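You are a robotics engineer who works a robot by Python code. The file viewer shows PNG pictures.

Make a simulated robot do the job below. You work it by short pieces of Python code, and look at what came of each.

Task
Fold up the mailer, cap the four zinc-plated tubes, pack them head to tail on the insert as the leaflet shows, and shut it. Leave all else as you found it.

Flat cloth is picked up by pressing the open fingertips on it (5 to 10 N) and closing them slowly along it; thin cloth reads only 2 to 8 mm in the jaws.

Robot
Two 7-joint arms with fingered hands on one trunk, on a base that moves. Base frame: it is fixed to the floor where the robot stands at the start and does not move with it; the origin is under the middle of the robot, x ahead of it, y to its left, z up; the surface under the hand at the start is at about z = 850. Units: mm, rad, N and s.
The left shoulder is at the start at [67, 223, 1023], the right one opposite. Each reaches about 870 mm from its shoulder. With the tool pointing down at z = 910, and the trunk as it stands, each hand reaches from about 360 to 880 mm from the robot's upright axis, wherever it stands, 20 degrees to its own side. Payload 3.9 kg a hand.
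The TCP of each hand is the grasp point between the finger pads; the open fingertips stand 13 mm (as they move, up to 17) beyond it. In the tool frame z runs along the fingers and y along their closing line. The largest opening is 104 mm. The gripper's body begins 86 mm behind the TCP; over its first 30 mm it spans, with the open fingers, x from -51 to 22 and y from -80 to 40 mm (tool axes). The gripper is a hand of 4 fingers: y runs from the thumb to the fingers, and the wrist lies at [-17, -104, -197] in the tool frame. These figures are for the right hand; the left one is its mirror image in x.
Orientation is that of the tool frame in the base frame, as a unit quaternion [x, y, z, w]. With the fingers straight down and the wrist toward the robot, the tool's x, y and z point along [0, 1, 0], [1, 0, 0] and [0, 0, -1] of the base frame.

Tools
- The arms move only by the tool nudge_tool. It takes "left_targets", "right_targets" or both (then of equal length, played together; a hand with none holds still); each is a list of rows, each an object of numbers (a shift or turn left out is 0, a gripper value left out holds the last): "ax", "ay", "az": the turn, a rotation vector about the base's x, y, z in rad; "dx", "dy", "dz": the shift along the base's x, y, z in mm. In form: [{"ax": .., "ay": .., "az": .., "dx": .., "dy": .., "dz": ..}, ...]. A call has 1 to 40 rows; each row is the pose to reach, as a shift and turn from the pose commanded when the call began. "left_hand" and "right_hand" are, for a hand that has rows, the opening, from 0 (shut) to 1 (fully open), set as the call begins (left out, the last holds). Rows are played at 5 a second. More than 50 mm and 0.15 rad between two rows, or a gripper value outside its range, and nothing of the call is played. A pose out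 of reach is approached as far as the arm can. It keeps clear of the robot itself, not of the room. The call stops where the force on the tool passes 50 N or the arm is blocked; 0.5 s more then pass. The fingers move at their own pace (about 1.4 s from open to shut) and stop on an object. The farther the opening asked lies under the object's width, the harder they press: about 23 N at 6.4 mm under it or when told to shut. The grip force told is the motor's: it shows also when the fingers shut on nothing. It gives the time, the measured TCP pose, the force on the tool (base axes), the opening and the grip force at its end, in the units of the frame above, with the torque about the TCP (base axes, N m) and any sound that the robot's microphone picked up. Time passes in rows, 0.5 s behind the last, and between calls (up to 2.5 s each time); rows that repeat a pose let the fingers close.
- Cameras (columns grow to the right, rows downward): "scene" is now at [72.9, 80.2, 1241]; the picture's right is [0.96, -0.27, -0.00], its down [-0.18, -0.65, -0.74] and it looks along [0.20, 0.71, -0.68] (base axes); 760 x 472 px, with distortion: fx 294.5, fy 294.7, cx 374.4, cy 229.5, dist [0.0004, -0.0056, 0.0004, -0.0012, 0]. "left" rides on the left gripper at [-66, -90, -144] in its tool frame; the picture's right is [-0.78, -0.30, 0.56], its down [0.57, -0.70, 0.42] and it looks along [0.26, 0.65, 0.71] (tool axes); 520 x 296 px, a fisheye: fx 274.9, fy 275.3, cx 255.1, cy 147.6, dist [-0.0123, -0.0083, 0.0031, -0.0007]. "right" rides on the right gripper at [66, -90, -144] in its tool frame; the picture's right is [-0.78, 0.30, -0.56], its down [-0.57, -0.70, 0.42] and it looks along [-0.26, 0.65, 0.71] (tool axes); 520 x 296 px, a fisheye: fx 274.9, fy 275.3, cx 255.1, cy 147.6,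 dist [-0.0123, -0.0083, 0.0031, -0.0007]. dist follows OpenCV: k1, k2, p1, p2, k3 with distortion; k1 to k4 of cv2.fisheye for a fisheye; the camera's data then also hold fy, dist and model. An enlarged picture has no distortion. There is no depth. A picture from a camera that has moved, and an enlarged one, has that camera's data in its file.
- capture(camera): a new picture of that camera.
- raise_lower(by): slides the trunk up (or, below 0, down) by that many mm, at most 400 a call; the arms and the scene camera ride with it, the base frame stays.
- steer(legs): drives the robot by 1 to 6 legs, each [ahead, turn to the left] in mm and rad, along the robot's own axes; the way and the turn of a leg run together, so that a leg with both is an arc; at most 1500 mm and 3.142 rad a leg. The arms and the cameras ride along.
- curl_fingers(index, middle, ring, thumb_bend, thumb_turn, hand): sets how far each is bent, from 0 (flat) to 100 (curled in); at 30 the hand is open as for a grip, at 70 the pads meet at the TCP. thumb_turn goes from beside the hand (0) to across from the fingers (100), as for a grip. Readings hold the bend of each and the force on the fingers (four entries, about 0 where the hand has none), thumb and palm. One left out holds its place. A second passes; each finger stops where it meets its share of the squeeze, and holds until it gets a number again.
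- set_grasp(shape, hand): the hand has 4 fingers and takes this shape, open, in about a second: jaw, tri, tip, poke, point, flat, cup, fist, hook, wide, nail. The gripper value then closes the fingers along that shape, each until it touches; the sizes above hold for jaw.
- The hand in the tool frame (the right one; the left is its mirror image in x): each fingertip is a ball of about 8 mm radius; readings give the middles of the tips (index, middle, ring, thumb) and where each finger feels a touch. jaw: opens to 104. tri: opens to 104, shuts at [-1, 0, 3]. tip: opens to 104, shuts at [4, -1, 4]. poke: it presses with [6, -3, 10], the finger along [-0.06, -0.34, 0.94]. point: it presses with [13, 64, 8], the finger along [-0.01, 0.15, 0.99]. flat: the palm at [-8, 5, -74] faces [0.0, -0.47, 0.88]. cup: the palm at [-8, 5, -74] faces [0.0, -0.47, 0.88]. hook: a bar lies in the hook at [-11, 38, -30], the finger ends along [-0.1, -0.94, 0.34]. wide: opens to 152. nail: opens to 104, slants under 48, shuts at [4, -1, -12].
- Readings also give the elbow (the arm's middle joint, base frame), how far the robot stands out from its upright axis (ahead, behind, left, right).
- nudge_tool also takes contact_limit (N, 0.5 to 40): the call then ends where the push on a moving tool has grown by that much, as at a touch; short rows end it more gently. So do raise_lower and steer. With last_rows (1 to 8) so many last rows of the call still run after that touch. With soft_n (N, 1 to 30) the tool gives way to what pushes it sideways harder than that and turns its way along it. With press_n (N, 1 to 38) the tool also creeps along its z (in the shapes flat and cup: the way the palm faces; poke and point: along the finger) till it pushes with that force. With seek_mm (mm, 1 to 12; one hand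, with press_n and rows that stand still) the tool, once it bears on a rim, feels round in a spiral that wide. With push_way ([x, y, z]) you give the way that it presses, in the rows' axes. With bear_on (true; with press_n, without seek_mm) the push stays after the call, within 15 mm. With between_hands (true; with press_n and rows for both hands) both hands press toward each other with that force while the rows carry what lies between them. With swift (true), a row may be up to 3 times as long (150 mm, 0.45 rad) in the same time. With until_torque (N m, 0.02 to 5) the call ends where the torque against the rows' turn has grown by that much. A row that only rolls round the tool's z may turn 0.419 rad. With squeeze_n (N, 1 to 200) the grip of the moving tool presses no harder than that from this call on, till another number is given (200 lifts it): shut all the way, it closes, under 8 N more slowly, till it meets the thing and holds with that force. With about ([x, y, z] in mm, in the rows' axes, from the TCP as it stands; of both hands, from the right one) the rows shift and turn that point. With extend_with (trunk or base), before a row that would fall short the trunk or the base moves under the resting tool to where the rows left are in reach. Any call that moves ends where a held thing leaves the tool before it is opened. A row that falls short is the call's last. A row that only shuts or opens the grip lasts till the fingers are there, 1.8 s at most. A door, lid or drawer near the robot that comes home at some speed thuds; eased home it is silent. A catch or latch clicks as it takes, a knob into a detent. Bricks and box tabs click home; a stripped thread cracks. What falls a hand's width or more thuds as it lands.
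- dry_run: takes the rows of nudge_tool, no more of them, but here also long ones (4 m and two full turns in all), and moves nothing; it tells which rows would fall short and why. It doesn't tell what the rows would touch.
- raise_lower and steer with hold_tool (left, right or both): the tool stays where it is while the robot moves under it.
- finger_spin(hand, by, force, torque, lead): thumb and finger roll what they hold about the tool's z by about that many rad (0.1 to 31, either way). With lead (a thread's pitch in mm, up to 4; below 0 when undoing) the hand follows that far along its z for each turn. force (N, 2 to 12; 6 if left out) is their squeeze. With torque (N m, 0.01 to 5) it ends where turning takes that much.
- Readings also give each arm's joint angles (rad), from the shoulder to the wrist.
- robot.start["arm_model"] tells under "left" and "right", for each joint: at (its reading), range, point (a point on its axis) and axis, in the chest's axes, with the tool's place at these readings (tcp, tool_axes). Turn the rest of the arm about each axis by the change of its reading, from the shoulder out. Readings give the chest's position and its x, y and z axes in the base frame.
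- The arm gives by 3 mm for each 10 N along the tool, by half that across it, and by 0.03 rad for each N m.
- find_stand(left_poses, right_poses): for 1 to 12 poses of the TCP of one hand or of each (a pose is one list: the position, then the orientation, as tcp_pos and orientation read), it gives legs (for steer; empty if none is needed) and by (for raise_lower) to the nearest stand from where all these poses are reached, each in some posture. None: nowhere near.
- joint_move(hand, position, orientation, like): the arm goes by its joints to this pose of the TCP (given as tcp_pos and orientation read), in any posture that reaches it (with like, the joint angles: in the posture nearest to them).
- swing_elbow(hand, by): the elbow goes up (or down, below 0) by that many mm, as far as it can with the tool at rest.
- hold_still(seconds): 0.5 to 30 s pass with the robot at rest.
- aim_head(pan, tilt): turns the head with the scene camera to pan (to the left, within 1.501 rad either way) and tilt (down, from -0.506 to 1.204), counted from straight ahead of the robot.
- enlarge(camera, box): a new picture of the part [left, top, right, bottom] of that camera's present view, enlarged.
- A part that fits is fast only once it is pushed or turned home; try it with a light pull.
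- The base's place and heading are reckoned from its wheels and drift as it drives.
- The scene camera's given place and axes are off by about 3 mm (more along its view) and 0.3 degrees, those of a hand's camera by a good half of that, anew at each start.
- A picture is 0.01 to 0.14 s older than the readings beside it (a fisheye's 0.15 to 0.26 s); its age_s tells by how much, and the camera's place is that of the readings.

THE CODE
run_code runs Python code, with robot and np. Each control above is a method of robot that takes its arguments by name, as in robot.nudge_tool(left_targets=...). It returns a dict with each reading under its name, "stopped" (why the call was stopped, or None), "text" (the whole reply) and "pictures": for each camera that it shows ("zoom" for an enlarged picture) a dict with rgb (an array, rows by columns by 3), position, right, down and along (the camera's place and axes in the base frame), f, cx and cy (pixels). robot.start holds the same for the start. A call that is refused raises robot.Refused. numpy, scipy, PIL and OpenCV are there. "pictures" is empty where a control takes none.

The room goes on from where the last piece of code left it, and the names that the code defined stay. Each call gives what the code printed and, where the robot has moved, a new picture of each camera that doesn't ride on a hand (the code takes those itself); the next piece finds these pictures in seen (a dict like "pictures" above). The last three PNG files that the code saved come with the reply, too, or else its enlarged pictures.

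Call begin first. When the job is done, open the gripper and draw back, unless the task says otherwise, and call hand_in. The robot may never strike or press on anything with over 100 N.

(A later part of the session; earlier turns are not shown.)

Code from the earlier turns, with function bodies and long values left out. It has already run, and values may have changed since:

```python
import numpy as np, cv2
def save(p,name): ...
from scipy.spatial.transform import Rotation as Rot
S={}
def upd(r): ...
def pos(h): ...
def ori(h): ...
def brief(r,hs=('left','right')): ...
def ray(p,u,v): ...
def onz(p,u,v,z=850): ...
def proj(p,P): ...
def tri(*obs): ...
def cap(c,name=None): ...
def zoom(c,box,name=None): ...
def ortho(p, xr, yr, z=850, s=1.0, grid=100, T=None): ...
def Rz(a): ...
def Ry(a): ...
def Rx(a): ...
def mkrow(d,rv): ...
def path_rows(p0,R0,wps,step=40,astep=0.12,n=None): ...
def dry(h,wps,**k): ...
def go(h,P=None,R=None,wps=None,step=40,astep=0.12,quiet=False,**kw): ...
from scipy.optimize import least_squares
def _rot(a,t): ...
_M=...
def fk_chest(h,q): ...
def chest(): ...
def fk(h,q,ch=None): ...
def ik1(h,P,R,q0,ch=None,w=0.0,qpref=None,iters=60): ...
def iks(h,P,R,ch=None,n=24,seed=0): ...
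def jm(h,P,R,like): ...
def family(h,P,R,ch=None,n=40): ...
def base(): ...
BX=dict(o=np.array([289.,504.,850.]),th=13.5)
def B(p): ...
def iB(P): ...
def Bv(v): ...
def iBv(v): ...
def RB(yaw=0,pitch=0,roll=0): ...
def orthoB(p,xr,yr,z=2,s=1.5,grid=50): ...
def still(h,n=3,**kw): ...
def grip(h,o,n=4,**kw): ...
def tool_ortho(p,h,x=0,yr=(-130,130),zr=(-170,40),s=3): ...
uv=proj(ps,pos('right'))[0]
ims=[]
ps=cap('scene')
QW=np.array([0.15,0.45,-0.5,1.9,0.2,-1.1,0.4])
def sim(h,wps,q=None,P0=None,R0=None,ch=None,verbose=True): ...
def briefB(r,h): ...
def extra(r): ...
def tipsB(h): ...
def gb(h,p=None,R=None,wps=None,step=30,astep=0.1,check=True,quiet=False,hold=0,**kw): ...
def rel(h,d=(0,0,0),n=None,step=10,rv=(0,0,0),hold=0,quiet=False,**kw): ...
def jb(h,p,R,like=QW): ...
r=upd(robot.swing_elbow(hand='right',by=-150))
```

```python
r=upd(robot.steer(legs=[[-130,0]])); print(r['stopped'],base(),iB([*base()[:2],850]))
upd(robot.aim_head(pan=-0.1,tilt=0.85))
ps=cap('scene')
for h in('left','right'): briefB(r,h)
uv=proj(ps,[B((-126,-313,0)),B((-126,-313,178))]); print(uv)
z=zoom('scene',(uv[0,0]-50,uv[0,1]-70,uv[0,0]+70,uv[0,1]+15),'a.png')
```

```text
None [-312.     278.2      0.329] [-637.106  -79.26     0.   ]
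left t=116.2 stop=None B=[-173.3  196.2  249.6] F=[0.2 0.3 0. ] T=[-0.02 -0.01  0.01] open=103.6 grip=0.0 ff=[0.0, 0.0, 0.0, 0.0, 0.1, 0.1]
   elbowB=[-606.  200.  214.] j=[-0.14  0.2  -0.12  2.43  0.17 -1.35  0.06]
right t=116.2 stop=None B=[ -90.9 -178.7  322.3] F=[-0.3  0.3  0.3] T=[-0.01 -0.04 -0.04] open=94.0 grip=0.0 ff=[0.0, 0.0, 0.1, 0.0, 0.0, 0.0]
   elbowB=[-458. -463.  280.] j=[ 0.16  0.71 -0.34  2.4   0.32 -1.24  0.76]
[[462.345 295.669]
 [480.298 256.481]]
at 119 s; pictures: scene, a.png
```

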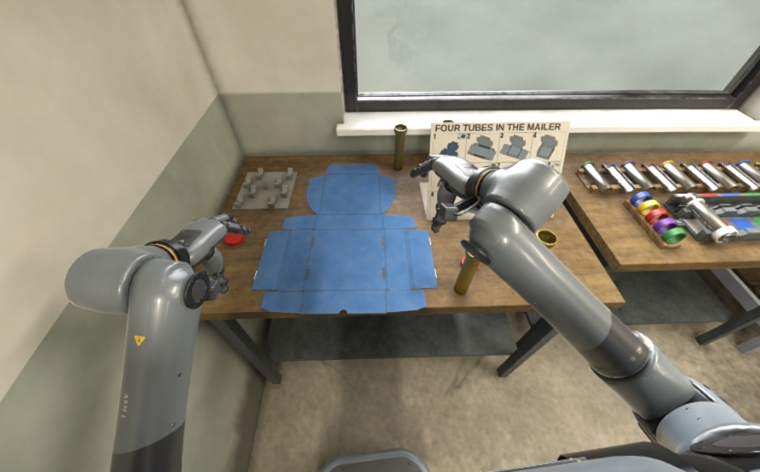

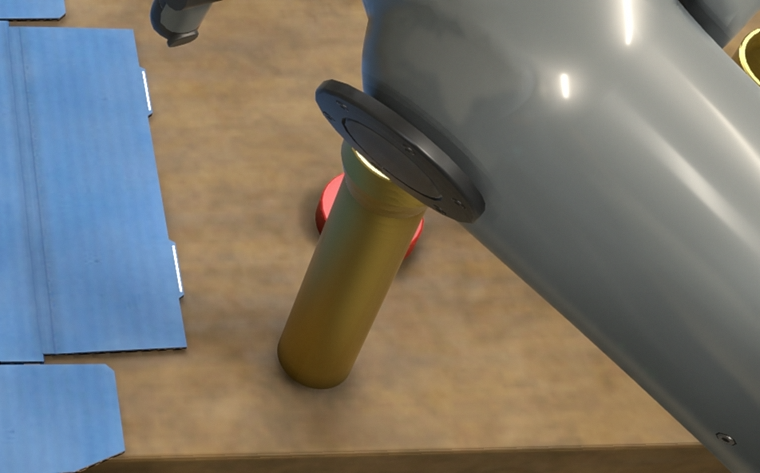

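```python
def circ(c,r,n=48,ax=2):
    a=np.linspace(0,2*np.pi,n+1); z=np.zeros_like(a)
    return np.array(c)+np.stack({2:[r*np.cos(a),r*np.sin(a),z],1:[r*np.cos(a),z,r*np.sin(a)],0:[z,r*np.cos(a),r*np.sin(a)]}[ax],1)
def draw(p,lines,col=(0,255,0),im=None):
    im=np.ascontiguousarray(p['rgb'].copy()) if im is None else im
    for L in lines:
        L=np.array(L,float)
        if p.get('model')=='fisheye' and len(L)<20: L=np.vstack([np.linspace(a,b,10) for a,b in zip(L[:-1],L[1:])])
        uv=proj(p,B(L))
        if np.abs(uv).max()>1e4: continue
        cv2.polylines(im,[(uv*16).round().astype(np.int32)],False,col,1,cv2.LINE_AA,4)
    return im
def zoomB(c,pts,m=10,name=None,p=None):
    p=p or cap(c); uv=proj(p,B(np.array(pts,float))); H,W=p['rgb'].shape[:2]
    l,t=uv.min(0)-m; r,b=uv.max(0)+m
    return zoom(c,(max(0,l),max(0,t),min(W,r),min(H,b)),name)
gb('right',(-110,-400,270),RB(15,-10,0))
zs=zoomB('scene',[(-126,-313,0),(-126,-313,200)],20)
pr=cap('right','c.png')
zr=zoomB('right',[(-126,-313,0),(-126,-313,200)],40)
L=[circ((-126,-313,0),17.5),circ((-126,-313,178),24)]
save(draw(zs,L),'a.png'); save(draw(zr,L),'b.png')
```

```text
sim: margin (0.09, 4) err 0.0 q [-0.26  0.94  0.23  2.3   0.86 -1.11  0.26] elbowB [-562. -532.  336.]
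Traceback (most recent call last):
  File "code24", line 18, in <module>
    gb('right',(-110,-400,270),RB(15,-10,0))
    ~~^^^^^^^^^^^^^^^^^^^^^^^^^^^^^^^^^^^^^^
  File "code22", line 23, in gb
    if m<0.1 or e>0.01: sim(h,wps); raise RuntimeError('poor reach')
                                    ^^^^^^^^^^^^^^^^^^^^^^^^^^^^^^^^
RuntimeError: poor reach
at 119 s; pictures: none, as the robot has not moved
```

```python
r=upd(robot.raise_lower(by=70))
gb('right',(-110,-400,270),RB(15,-10,0),check=False)
zs=zoomB('scene',[(-126,-313,0),(-126,-313,200)],20)
pr=cap('right','c.png')
zr=zoomB('right',[(-126,-313,0),(-126,-313,200)],40)
L=[circ((-126,-313,0),17.5),circ((-126,-313,178),24)]
save(draw(zs,L),'a.png'); save(draw(zr,L),'b.png')
```

```text
right t=125.1 stop=None B=[-110.1 -401.5  269.5] F=[0.8 0.1 0.3] T=[-0.06  0.01  0.01] open=94.0 grip=0.1 ff=[0.1, 0.0, 0.0, 0.0, 0.0, 0.0]
   elbowB=[-580. -528.  404.] j=[-0.32  0.93  0.08  2.21  0.75 -0.92  0.26]
at 128 s; pictures: scene, c.png, a.png, b.png
```

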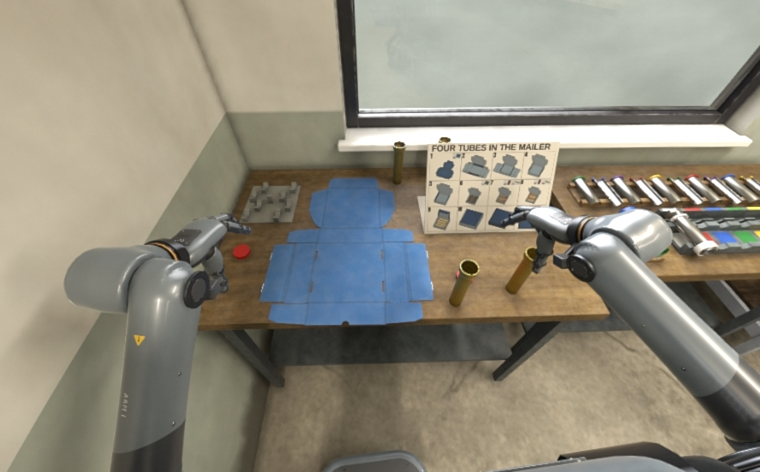

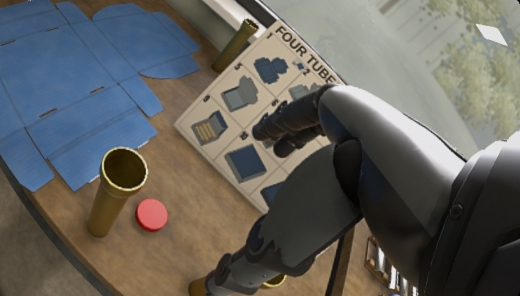

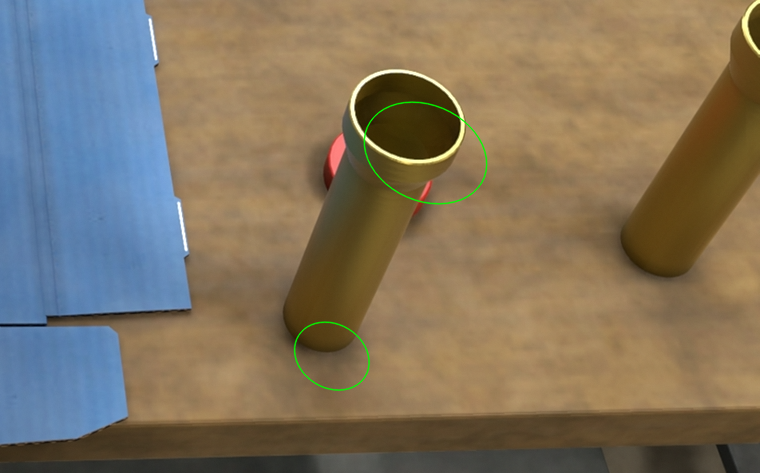

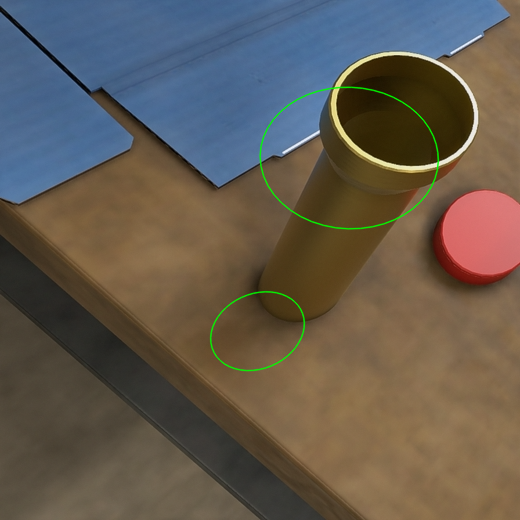

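```python
def triB(*obs):
    X,e=tri(*obs); return iB(X).round(1),e
def onB(p,u,v,z=0): return iB(onz(p,u,v,850+z))
print('rim',triB((zs,407,116.5),(zr,403,112)))
print('corner',triB((zs,190.5,309.5),(zr,217.5,187)), triB((zs,127.5,415),(zr,18,203)))
def fitcirc(p,uvs,z):
    P=np.array([onB(p,u,v,z) for u,v in uvs])[:,:2]
    A=np.c_[2*P,np.ones(len(P))]; s=np.linalg.lstsq(A,(P**2).sum(1),rcond=None)[0]; c=s[:2]; r=np.sqrt(s[2]+c@c)
    return c.round(1),round(r,1),np.abs(np.linalg.norm(P-c,axis=1)-r).max().round(2)
for zt in (170,175,180):
    print(zt,fitcirc(zs,[(349,108),(398,69),(465,124),(416,165)],zt),fitcirc(zr,[(329,108),(400,52),(478,117),(408,173)],zt))
print(fitcirc(zs,[(283.5,314),(298,341),(326,351),(350,343)],0),fitcirc(zr,[(259,290),(272,313),(298,321),(325,311)],0))
```

```text
rim (array([-106.5, -310.2,  176.9]), [1.7, 1.7])
corner (array([ -99.5, -247.9,    2.7]), [3.0, 3.0]) (array([-153.5, -210.7,    2.9]), [2.8, 2.8])
170 (array([-103.6, -312.7]), np.float64(23.6), np.float64(0.13)) (array([ -98.6, -308.4]), np.float64(23.7), np.float64(0.12))
175 (array([-107. , -310.7]), np.float64(23.4), np.float64(0.13)) (array([-101.6, -309.6]), np.float64(23.2), np.float64(0.12))
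180 (array([-110.3, -308.7]), np.float64(23.2), np.float64(0.13)) (array([-104.6, -310.9]), np.float64(22.7), np.float64(0.11))
(array([-106.3, -311.5]), np.float64(17.8), np.float64(0.2)) (array([-101.2, -309. ]), np.float64(17.1), np.float64(0.24))
at 128 s; pictures: none, as the robot has not moved
```

```python
Rg=RB(10,0,0)
gb('right',wps=[((-102,-310,235),Rg)],right_hand=0.85,check=False)
gb('right',(-102,-310,166),Rg,step=15,contact_limit=5)
print(tipsB('right'))
pr=cap('right','a.png')
```

```text
right t=132.2 stop=None B=[-102.7 -310.   236.3] F=[-0.8 -0.6  0.3] T=[-0.01  0.   -0.02] open=88.6 grip=0.2 ff=[0.0, 0.0, 0.1, 0.0, 0.1, 0.1]
   elbowB=[-511. -503.  369.] j=[-0.04  0.83 -0.27  2.17  0.47 -1.2   0.55]
right t=135.6 stop=None B=[-101.7 -308.7  163.2] F=[-1.1 -0.3  0.4] T=[-0.01 -0.02  0.05] open=88.6 grip=0.1 ff=[0.0, 0.0, 0.0, 0.0, 0.1, 0.0]
   elbowB=[-523. -480.  353.] j=[-0.07  0.75 -0.36  2.02  0.35 -1.04  0.54]
[[ -53.641 -288.427  160.136]
 [ -49.043 -310.668  159.875]
 [-103.824 -339.129  217.342]
 [-153.234 -318.017  159.743]]
at 136 s; pictures: scene, a.png
```

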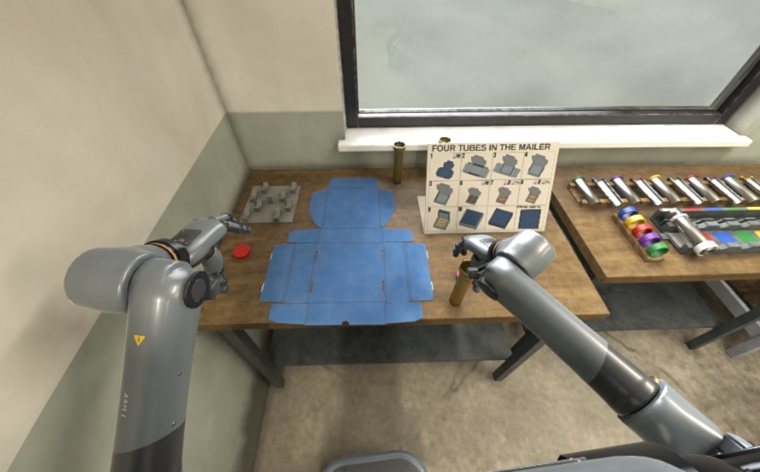

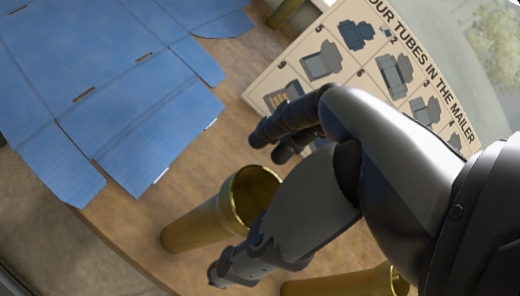

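```python
rel('right',(0,-1,6))
r=grip('right',0.0,8,squeeze_n=12); briefB(r,'right'); print(tipsB('right'))
rel('right',(0,0,25),step=8,hold=3)
pr=cap('right','a.png')
```

```text
right t=136.1 stop=None B=[-100.3 -308.7  170. ] F=[ 0.7  0.2 -0.3] T=[ 0.01 -0.    0.02] open=88.6 grip=0.1 ff=[0.0, 0.0, 0.0, 0.0, 0.0, 0.0]
   elbowB=[-521. -483.  352.] j=[-0.06  0.76 -0.36  2.03  0.36 -1.05  0.54]
right t=140.0 stop=None B=[-100.6 -309.   169.6] F=[-0.8 -0.1 -0.1] T=[ 0.03 -0.04  0.02] open=36.3 grip=11.2 ff=[5.0, 5.7, 0.0, 0.1, 10.8, 0.0]
   elbowB=[-521. -483.  352.] j=[-0.06  0.76 -0.36  2.03  0.36 -1.05  0.54]
[[ -77.403 -295.254  165.464]
 [ -75.416 -315.921  165.872]
 [-101.65  -338.841  233.9  ]
 [-130.944 -315.372  167.315]]
right t=142.2 stop=None B=[-101.3 -310.3  195.1] F=[ 0.1  0.1 -2.7] T=[ 0.01 -0.01 -0.01] open=37.1 grip=12.0 ff=[5.7, 6.5, 0.1, 0.0, 12.1, 0.0]
   elbowB=[-519. -491.  360.] j=[-0.06  0.79 -0.32  2.09  0.4  -1.11  0.54]
at 142 s; pictures: scene, a.png
```

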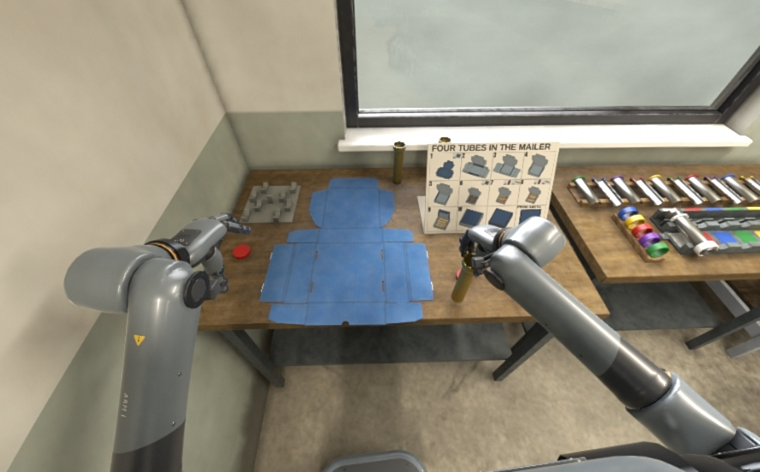

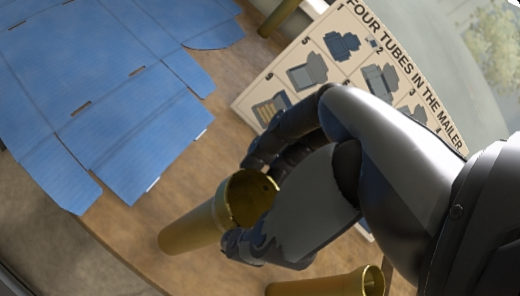

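```python
Rg2=RB(-10,0,0)
gb('right',wps=[((-101,-310,215),Rg),((10,-380,215),Rg),((20,-560,210),Rg2),((-30,-620,200),Rg2),((-30,-620,180),Rg2)],step=20)
r=rel('right',(0,0,-16),step=1.5,contact_limit=3)
pr=cap('right','a.png')
```

```text
right t=147.3 stop=None B=[ -27.6 -619.2  177.9] F=[ 0.6 -0.5 -3.1] T=[ 0.02 -0.03  0.02] open=37.1 grip=11.9 ff=[5.7, 6.7, 0.1, 0.0, 12.2, 0.1]
   elbowB=[-469. -520.  412.] j=[ 0.1   0.96 -0.04  1.36  0.84 -0.88  0.2 ]
right t=150.0 stop=stopped in row 11 (right hand): the force on the tool changed by as much as was asked; the commanded pose now lies on the row's line, as far along as the tool got B=[ -27.6 -618.3  170.2] F=[ 0.5 -0.2 -1.3] T=[ 0.    0.02 -0.02] open=37.2 grip=11.8 ff=[5.6, 6.9, 0.0, 0.0, 12.3, 0.0]
   elbowB=[-471. -514.  402.] j=[ 0.11  0.94 -0.06  1.33  0.83 -0.86  0.19]
  >> stopped in row 11 (right hand): the force on the tool changed by as much as was asked; the commanded pose now lies on the row's line, as far along as the tool got
at 150 s; pictures: scene, a.png
```

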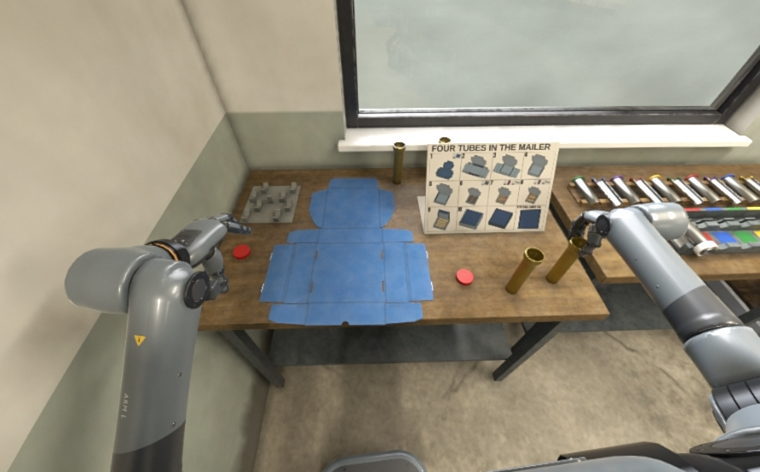

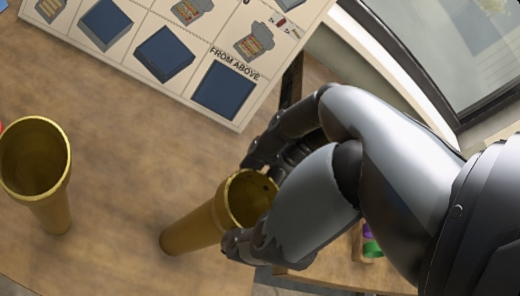

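```python
rel('right',(0,0,-0.8),hold=2)
r=grip('right',0.8,6); briefB(r,'right')
gb('right',wps=[((-28,-618,245),Rg2)],step=15)
gb('right',wps=[((-60,-330,260),RB(15,-10,0))],check=False)
```

```text
right t=150.6 stop=None B=[ -27.7 -618.4  170.1] F=[0.  0.1 0.2] T=[-0.02  0.05 -0.03] open=37.2 grip=12.2 ff=[5.7, 6.8, 0.0, 0.1, 12.4, 0.1]
   elbowB=[-471. -514.  402.] j=[ 0.12  0.94 -0.06  1.33  0.83 -0.86  0.18]
right t=153.0 stop=None B=[ -28.6 -619.4  168.4] F=[-0.6  0.4 -0.3] T=[0.   0.01 0.  ] open=85.1 grip=0.0 ff=[0.0, 0.0, 0.0, 0.0, 0.0, 0.1]
   elbowB=[-471. -514.  402.] j=[ 0.12  0.94 -0.06  1.33  0.83 -0.86  0.18]
right t=155.1 stop=None B=[ -28.2 -620.2  245.6] F=[ 0.2 -0.1  0.4] T=[-0.02  0.    0.01] open=85.1 grip=0.0 ff=[0.0, 0.1, 0.0, 0.0, 0.0, 0.1]
   elbowB=[-478. -535.  426.] j=[ 0.08  1.03  0.04  1.47  0.9  -1.    0.23]
right t=158.3 stop=None B=[ -60.6 -327.9  257.5] F=[ 0.6  1.6 -0.8] T=[ 0.02 -0.04  0.02] open=85.1 grip=0.0 ff=[0.0, 0.1, 0.1, 0.1, 0.0, 0.0]
   elbowB=[-512. -504.  375.] j=[-0.04  0.84 -0.19  2.11  0.53 -0.99  0.4 ]
at 158 s; pictures: scene
```

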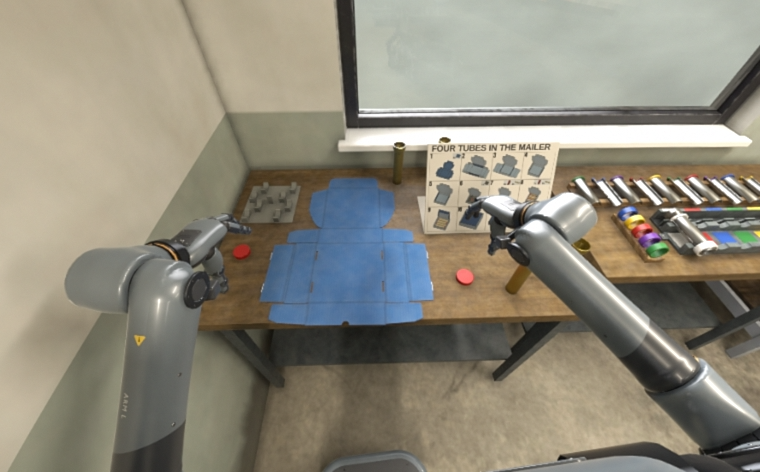

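```python
views=[]
def addview(c,pts,m=5):
    z=zoomB(c,pts,m); z['cam']=c; views.append(z); return z
allp=[(-175,255,0),(-175,-255,0),(180,255,0),(180,-255,0)]
upd(robot.hold_still(seconds=0.5))
addview('scene',allp); addview('scene',[(100,255,0),(100,-255,0),(460,160,0),(460,-160,0)])
def addhand(h):
    upd(robot.hold_still(seconds=0.6))
    box=(0,0,296,296) if h=='right' else (224,0,520,296)
    z=zoom(h,box); z['cam']=h; views.append(z)
addhand('right'); addhand('left')
gb('right',(-130,-230,150),RB(-5,0,0)); addhand('right')
gb('left',(-130,200,150),RB(0,0,0)); addhand('left')
gb('right',(0,-130,170),RB(45,0,0)); addhand('right')
gb('left',(-40,150,170),RB(-30,5,0)); addhand('left')
gb('right',(-130,-250,200),RB(15,0,0))
gb('left',(-130,200,200),RB(-10,0,0))
upd(robot.aim_head(pan=0.15,tilt=1.0)); addview('scene',allp)
ims=[orthoB(v,(-220,300),(-300,300),s=0.8,grid=100) for v in views]
save(np.vstack([np.hstack(ims[i:i+3]) for i in(0,3,6)]),'a.png')
```

```text
right t=161.8 stop=None B=[-131.5 -228.9  152. ] F=[ 0.4 -0.4 -0.6] T=[-0.01  0.03  0.01] open=85.1 grip=0.0 ff=[0.1, 0.0, 0.0, 0.1, 0.0, 0.1]
   elbowB=[-531. -414.  310.] j=[-0.07  0.49 -0.54  2.02 -0.1  -1.25  0.87]
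left t=164.0 stop=None B=[-129.1  198.1  147.5] F=[ 0.3 -0.3 -0.1] T=[ 0.    0.01 -0.01] open=103.6 grip=0.0 ff=[0.0, 0.0, 0.1, 0.1, 0.1, 0.1]
   elbowB=[-579.  207.  287.] j=[-0.04  0.2  -0.21  1.9   0.09 -1.17  0.17]
right t=166.9 stop=None B=[   0.7 -131.6  171.6] F=[ 0.8 -0.8  0.8] T=[ 0.01 -0.   -0.02] open=85.1 grip=0.0 ff=[0.0, 0.0, 0.1, 0.1, 0.0, 0.0]
   elbowB=[-362. -395.  367.] j=[ 0.53  0.55 -0.65  1.54  0.77 -0.99 -0.01]
left t=169.4 stop=None B=[-42.1 150.3 171.9] F=[0.4 0.8 0.7] T=[ 0.03 -0.03  0.05] open=103.6 grip=0.0 ff=[0.1, 0.0, 0.0, 0.0, 0.1, 0.0]
   elbowB=[-455.  235.  323.] j=[ 0.39  0.31 -0.27  1.55  0.54 -1.29 -0.24]
right t=171.7 stop=None B=[-127.5 -250.9  198.1] F=[-0.6  0.6  0.5] T=[ 0.01 -0.    0.01] open=85.1 grip=0.1 ff=[0.0, 0.0, 0.0, 0.0, 0.0, 0.0]
   elbowB=[-519. -474.  345.] j=[-0.05  0.73 -0.43  2.17  0.3  -1.17  0.55]
left t=173.1 stop=None B=[-129.5  199.   199. ] F=[ 0.  -0.3 -0.7] T=[ 0.01 -0.   -0.02] open=103.6 grip=0.1 ff=[0.0, 0.1, 0.0, 0.0, 0.1, 0.0]
   elbowB=[-565.  233.  292.] j=[ 0.01  0.3  -0.18  2.02  0.29 -1.31  0.04]
at 174 s; pictures: scene, a.png
```

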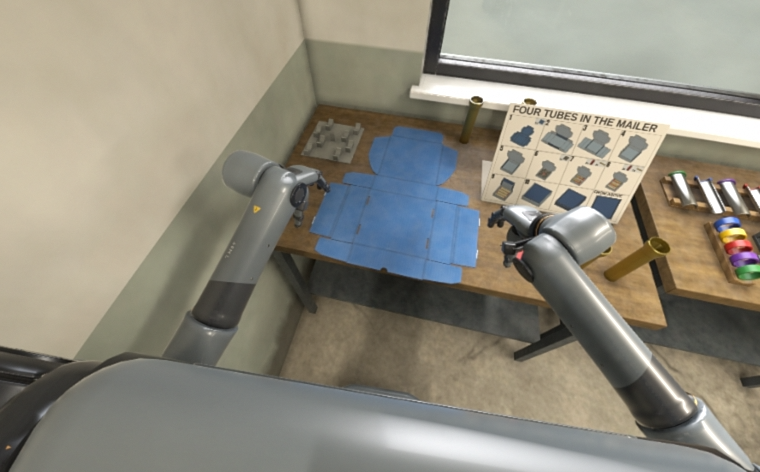

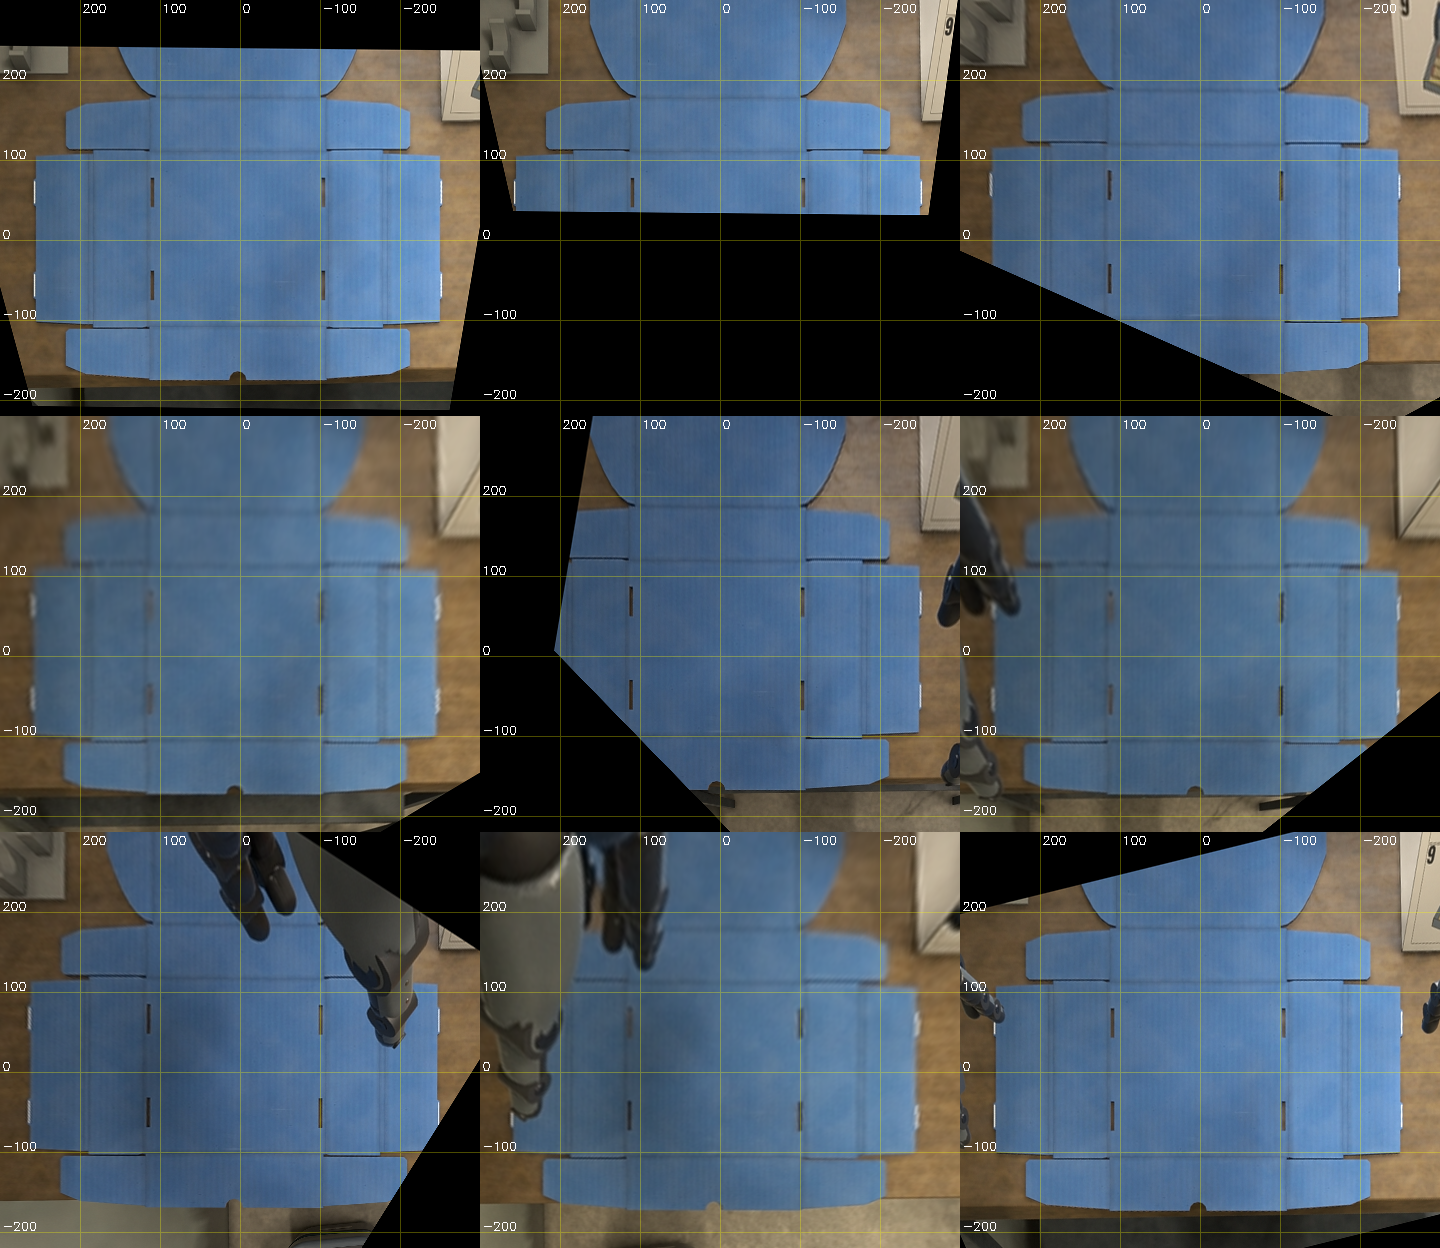

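```python
def axes(p): return np.array([p['right'],p['down'],p['along']]).T
ZR={}
for h in('left','right'):
    p=cap(h); z=zoom(h,(0,0,296,296) if h=='right' else (224,0,520,296)); ZR[h]=axes(z).T@axes(p); print(ZR[h])
p=cap('scene'); print(axes(views[-1]).T@axes(p))
ZR['scene']=np.eye(3)
feats=[(58,109),(-57,109),(58,-105),(-57,-105),(-103,253),(-103,-250),(105,253),(105,-250),(160,216),(160,-213),(-160,216),(-160,-213),(180,106),(180,-103),(-170,2)]
def chroma(im): im=im.astype(np.float32); return cv2.GaussianBlur((im[...,2]-im[...,0])/(im.sum(2)+30),(0,0),2.0)
def patch(v,c,w): return orthoB(v,(c[0]-w,c[0]+w),(c[1]-w,c[1]+w),z=2,s=2,grid=0)
obs=[]
for j,c in enumerate(feats):
    T=chroma(patch(views[8],c,24))
    row=[]
    for i,v in enumerate(views):
        im=patch(v,c,38)
        if (im.sum(2)==0).mean()>0.02: row.append(None); continue
        m=cv2.matchTemplate(chroma(im),T,cv2.TM_CCOEFF_NORMED); _,mx,_,(a,b)=cv2.minMaxLoc(m)
        if mx<0.85 or not(0<a<m.shape[1]-1 and 0<b<m.shape[0]-1): row.append(None); continue
        da=0.5*(m[b,a-1]-m[b,a+1])/(m[b,a-1]-2*m[b,a]+m[b,a+1]); db=0.5*(m[b-1,a]-m[b+1,a])/(m[b-1,a]-2*m[b,a]+m[b+1,a])
        d=np.array([-(b+db-28)/2,-(a+da-28)/2]); row.append(d.round(1).tolist())
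        P=B((c[0]+d[0],c[1]+d[1],2)); dd=P-np.array(v['position']); obs.append((i,j,dd/np.linalg.norm(dd)))
    print(c,row)
```

```text
[[ 1. -0. -0.]
 [-0.  1. -0.]
 [-0. -0.  1.]]
[[ 1.  0. -0.]
 [ 0.  1.  0.]
 [-0.  0.  1.]]
[[ 1.  0. -0.]
 [ 0.  1. -0.]
 [-0. -0.  1.]]
(58, 109) [[-1.7999999523162842, 0.10000000149011612], None, [7.199999809265137, 3.5999999046325684], None, [6.800000190734863, 1.7999999523162842], [-1.0, 2.0], [4.900000095367432, 4.800000190734863], [-0.800000011920929, 3.200000047683716], [-0.0, 0.0]]
(-57, 109) [[-1.7000000476837158, 0.20000000298023224], None, None, [0.5, 3.200000047683716], None, [0.10000000149011612, 2.5], [4.699999809265137, 5.199999809265137], [-1.2000000476837158, 4.0], [0.0, -0.0]]
(58, -105) [[-1.899999976158142, 0.30000001192092896], None, [5.599999904632568, 2.799999952316284], None, [5.400000095367432, 1.2000000476837158], [-2.4000000953674316, 4.400000095367432], [3.799999952316284, 3.5999999046325684], None, [-0.0, -0.0]]
(-57, -105) [[-1.600000023841858, 0.4000000059604645], None, [5.800000190734863, 2.9000000953674316], None, [5.400000095367432, 1.5], [-2.0999999046325684, 4.300000190734863], [3.9000000953674316, 4.0], [-1.2000000476837158, 6.5], [-0.0, -0.0]]
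(-103, 253) [None, None, None, [1.0, 3.200000047683716], None, [1.899999976158142, -0.30000001192092896], [5.400000095367432, 7.300000190734863], [1.2000000476837158, 3.5999999046325684], [0.0, -0.0]]
(-103, -250) [None, None, [5.800000190734863, 2.700000047683716], [-0.4000000059604645, 4.599999904632568], [5.199999809265137, 1.600000023841858], None, None, [-0.5, 5.800000190734863], [0.0, 0.0]]
(105, 253) [None, None, None, None, None, None, None, None, [0.0, -0.0]]
(105, -250) [[-1.7999999523162842, 0.5], None, [5.699999809265137, 2.5], [0.5, 2.700000047683716], [5.599999904632568, 1.0], [-1.100000023841858, 2.799999952316284], [3.0, 3.4000000953674316], [-0.699999988079071, 4.0], [0.0, -0.0]]
(160, 216) [[-2.0, -0.0], [-2.299999952316284, -0.10000000149011612], [8.300000190734863, 4.800000190734863], [1.7000000476837158, 2.700000047683716], None, [1.7999999523162842, 1.7000000476837158], [6.300000190734863, 6.0], None, [0.0, -0.0]]
(160, -213) [[-1.7999999523162842, 0.30000001192092896], [-2.0999999046325684, 0.4000000059604645], [6.099999904632568, 2.5], [1.0, 2.0999999046325684], [5.599999904632568, 1.0], [-0.4000000059604645, 2.0999999046325684], None, [-0.30000001192092896, 2.799999952316284], [0.0, -0.0]]
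(-160, 216) [[-1.399999976158142, 0.0], None, None, [2.799999952316284, 3.5], None, [1.600000023841858, 2.0], [4.900000095367432, 5.699999809265137], [1.5, 3.0], [0.0, -0.0]]
(-160, -213) [[-1.2999999523162842, 0.5], None, [6.0, 3.0999999046325684], None, [5.900000095367432, 1.899999976158142], None, None, [-0.30000001192092896, 6.900000095367432], None]
(180, 106) [[-1.899999976158142, -0.10000000149011612], [-2.0999999046325684, -0.20000000298023224], [8.0, 3.299999952316284], None, [7.5, 1.600000023841858], [-1.0, 1.899999976158142], [5.5, 4.0], None, [0.0, -0.10000000149011612]]
(180, -103) [[-1.899999976158142, 0.4000000059604645], [-2.0999999046325684, 0.4000000059604645], [6.599999904632568, 1.899999976158142], [-2.4000000953674316, 5.599999904632568], [6.400000095367432, 0.10000000149011612], [-2.5, 3.4000000953674316], None, [-1.899999976158142, 4.599999904632568], [0.0, 0.0]]
(-170, 2) [[-1.2999999523162842, 0.4000000059604645], None, None, [-0.5, 4.300000190734863], None, [-1.2000000476837158, 3.5], [3.799999952316284, 4.800000190734863], [0.30000001192092896, 4.900000095367432], [0.0, -0.0]]
at 174 s; pictures: 167_zoom.png, 169_zoom.png
```

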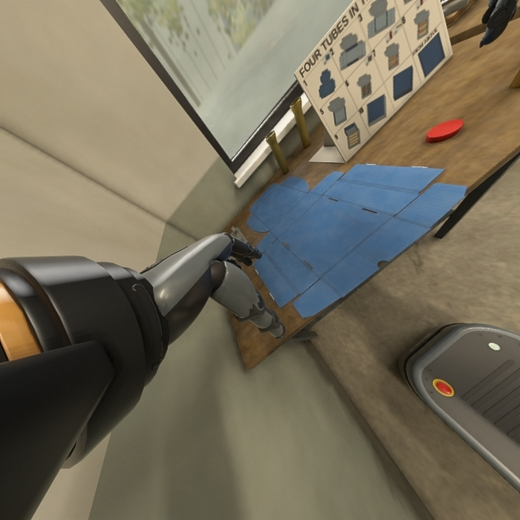

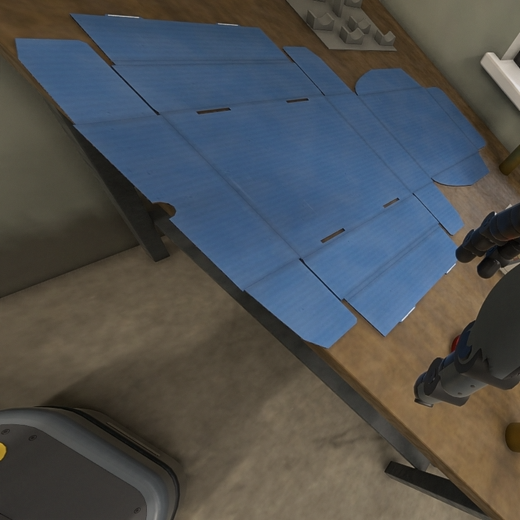

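```python
cams=['scene','left','right']
def resid(x):
    out=[]; F=x[18:18+2*len(feats)].reshape(-1,2); zt=x[-1]
    for i,j,d in obs:
        v=views[i]; k=cams.index(v['cam']); A=axes(v); o=np.array(v['position'])+A@x[6*k:6*k+3]
        dd=A@Rot.from_rotvec(x[6*k+3:6*k+6]/1000).apply(A.T@d)
        P=o+dd*(850+zt-o[2])/dd[2]; out+=list((iB(P)[:2]-F[j])/(1.2 if k==1 else 0.6))
    for k,s in enumerate([1,.55,.55]): out+=list(x[6*k:6*k+3]/(3*s))+list(x[6*k+3:6*k+6]/(5*s))
    out.append((zt-2.5)/3)
    return np.array(out)
x0=np.r_[np.zeros(18),np.array(feats,float).ravel(),2.5]
sol=least_squares(resid,x0,loss='soft_l1'); x=sol.x
print(x[:18].reshape(3,6),x[-1]); rr=resid(x)[:2*len(obs)].reshape(-1,2)
for i in range(9): print(i,views[i]['cam'],rr[[o[0]==i for o in obs]].mean(0),rr[[o[0]==i for o in obs]].std(0))
print(x[18:-1].reshape(-1,2)-feats)
```

```text
[[-0.555 -1.388  2.31   1.021 -0.295  3.577]
 [-1.151 -3.953 -0.107 -3.088  1.722  0.918]
 [-0.668  1.7   -1.781 -2.14  -2.127 -1.064]] 2.563969586815219
0 scene [-0.216  0.111] [0.421 0.178]
1 scene [-0.506  0.059] [0.277 0.216]
2 right [ 0.4   -0.604] [0.266 0.441]
3 left [0.268 0.329] [0.951 0.911]
4 right [0.101 0.099] [0.372 0.535]
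5 left [ 0.38  -0.243] [0.807 0.829]
6 right [-0.553  0.246] [0.278 0.713]
7 left [-0.511  0.373] [0.501 0.662]
8 scene [ 0.355 -0.051] [0.41  0.284]
[[1.93  1.111]
 [2.026 1.588]
 [0.809 1.381]
 [1.302 1.727]
 [2.875 1.956]
 [1.377 2.13 ]
 [2.938 0.9  ]
 [0.538 1.589]
 [2.319 0.94 ]
 [0.485 1.374]
 [2.808 1.678]
 [1.923 2.353]
 [1.774 0.548]
 [0.661 1.122]
 [1.619 1.974]]
at 174 s; pictures: none, as the robot has not moved
```

```python
CORR={c:x[6*k:6*k+6].copy() for k,c in enumerate(cams)}
def fix(p,c):
    p=dict(p); A=axes(p); k=CORR[c]; p['position']=np.array(p['position'])+A@k[:3]; A2=A@Rot.from_rotvec(k[3:]/1000).as_matrix()
    p['right'],p['down'],p['along']=A2.T; p['cam']=c; return p
def cap(c,name=None):
    p=fix(robot.capture(camera=c)['pictures'][c],c)
    if name: save(p,name)
    return p
def zoom(c,box,name=None):
    p=fix(robot.enlarge(camera=c,box=[int(b) for b in box])['pictures']['zoom'],c)
    if name: save(p,name)
    return p
BX['o']=B((2.2,3.3,0)); BX['th']=13.5-0.15
za=zoomB('scene',[(-175,0,0),(-175,-260,0),(20,0,0),(20,-260,0)],3)
zb=zoomB('scene',[(460,0,0),(460,-200,0),(100,0,0),(100,-260,0)],3)
save(orthoB(za,(-190,20),(-270,30),z=2.5,s=4,grid=20),'a.png')
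save(orthoB(zb,(80,470),(-270,30),z=2.5,s=3,grid=20),'b.png')
save(orthoB(fix(views[8],'scene'),(-190,200),(-270,270),z=2.5,s=2.2,grid=20),'c.png')
```

```text
at 174 s; pictures: a.png, b.png, c.png
```

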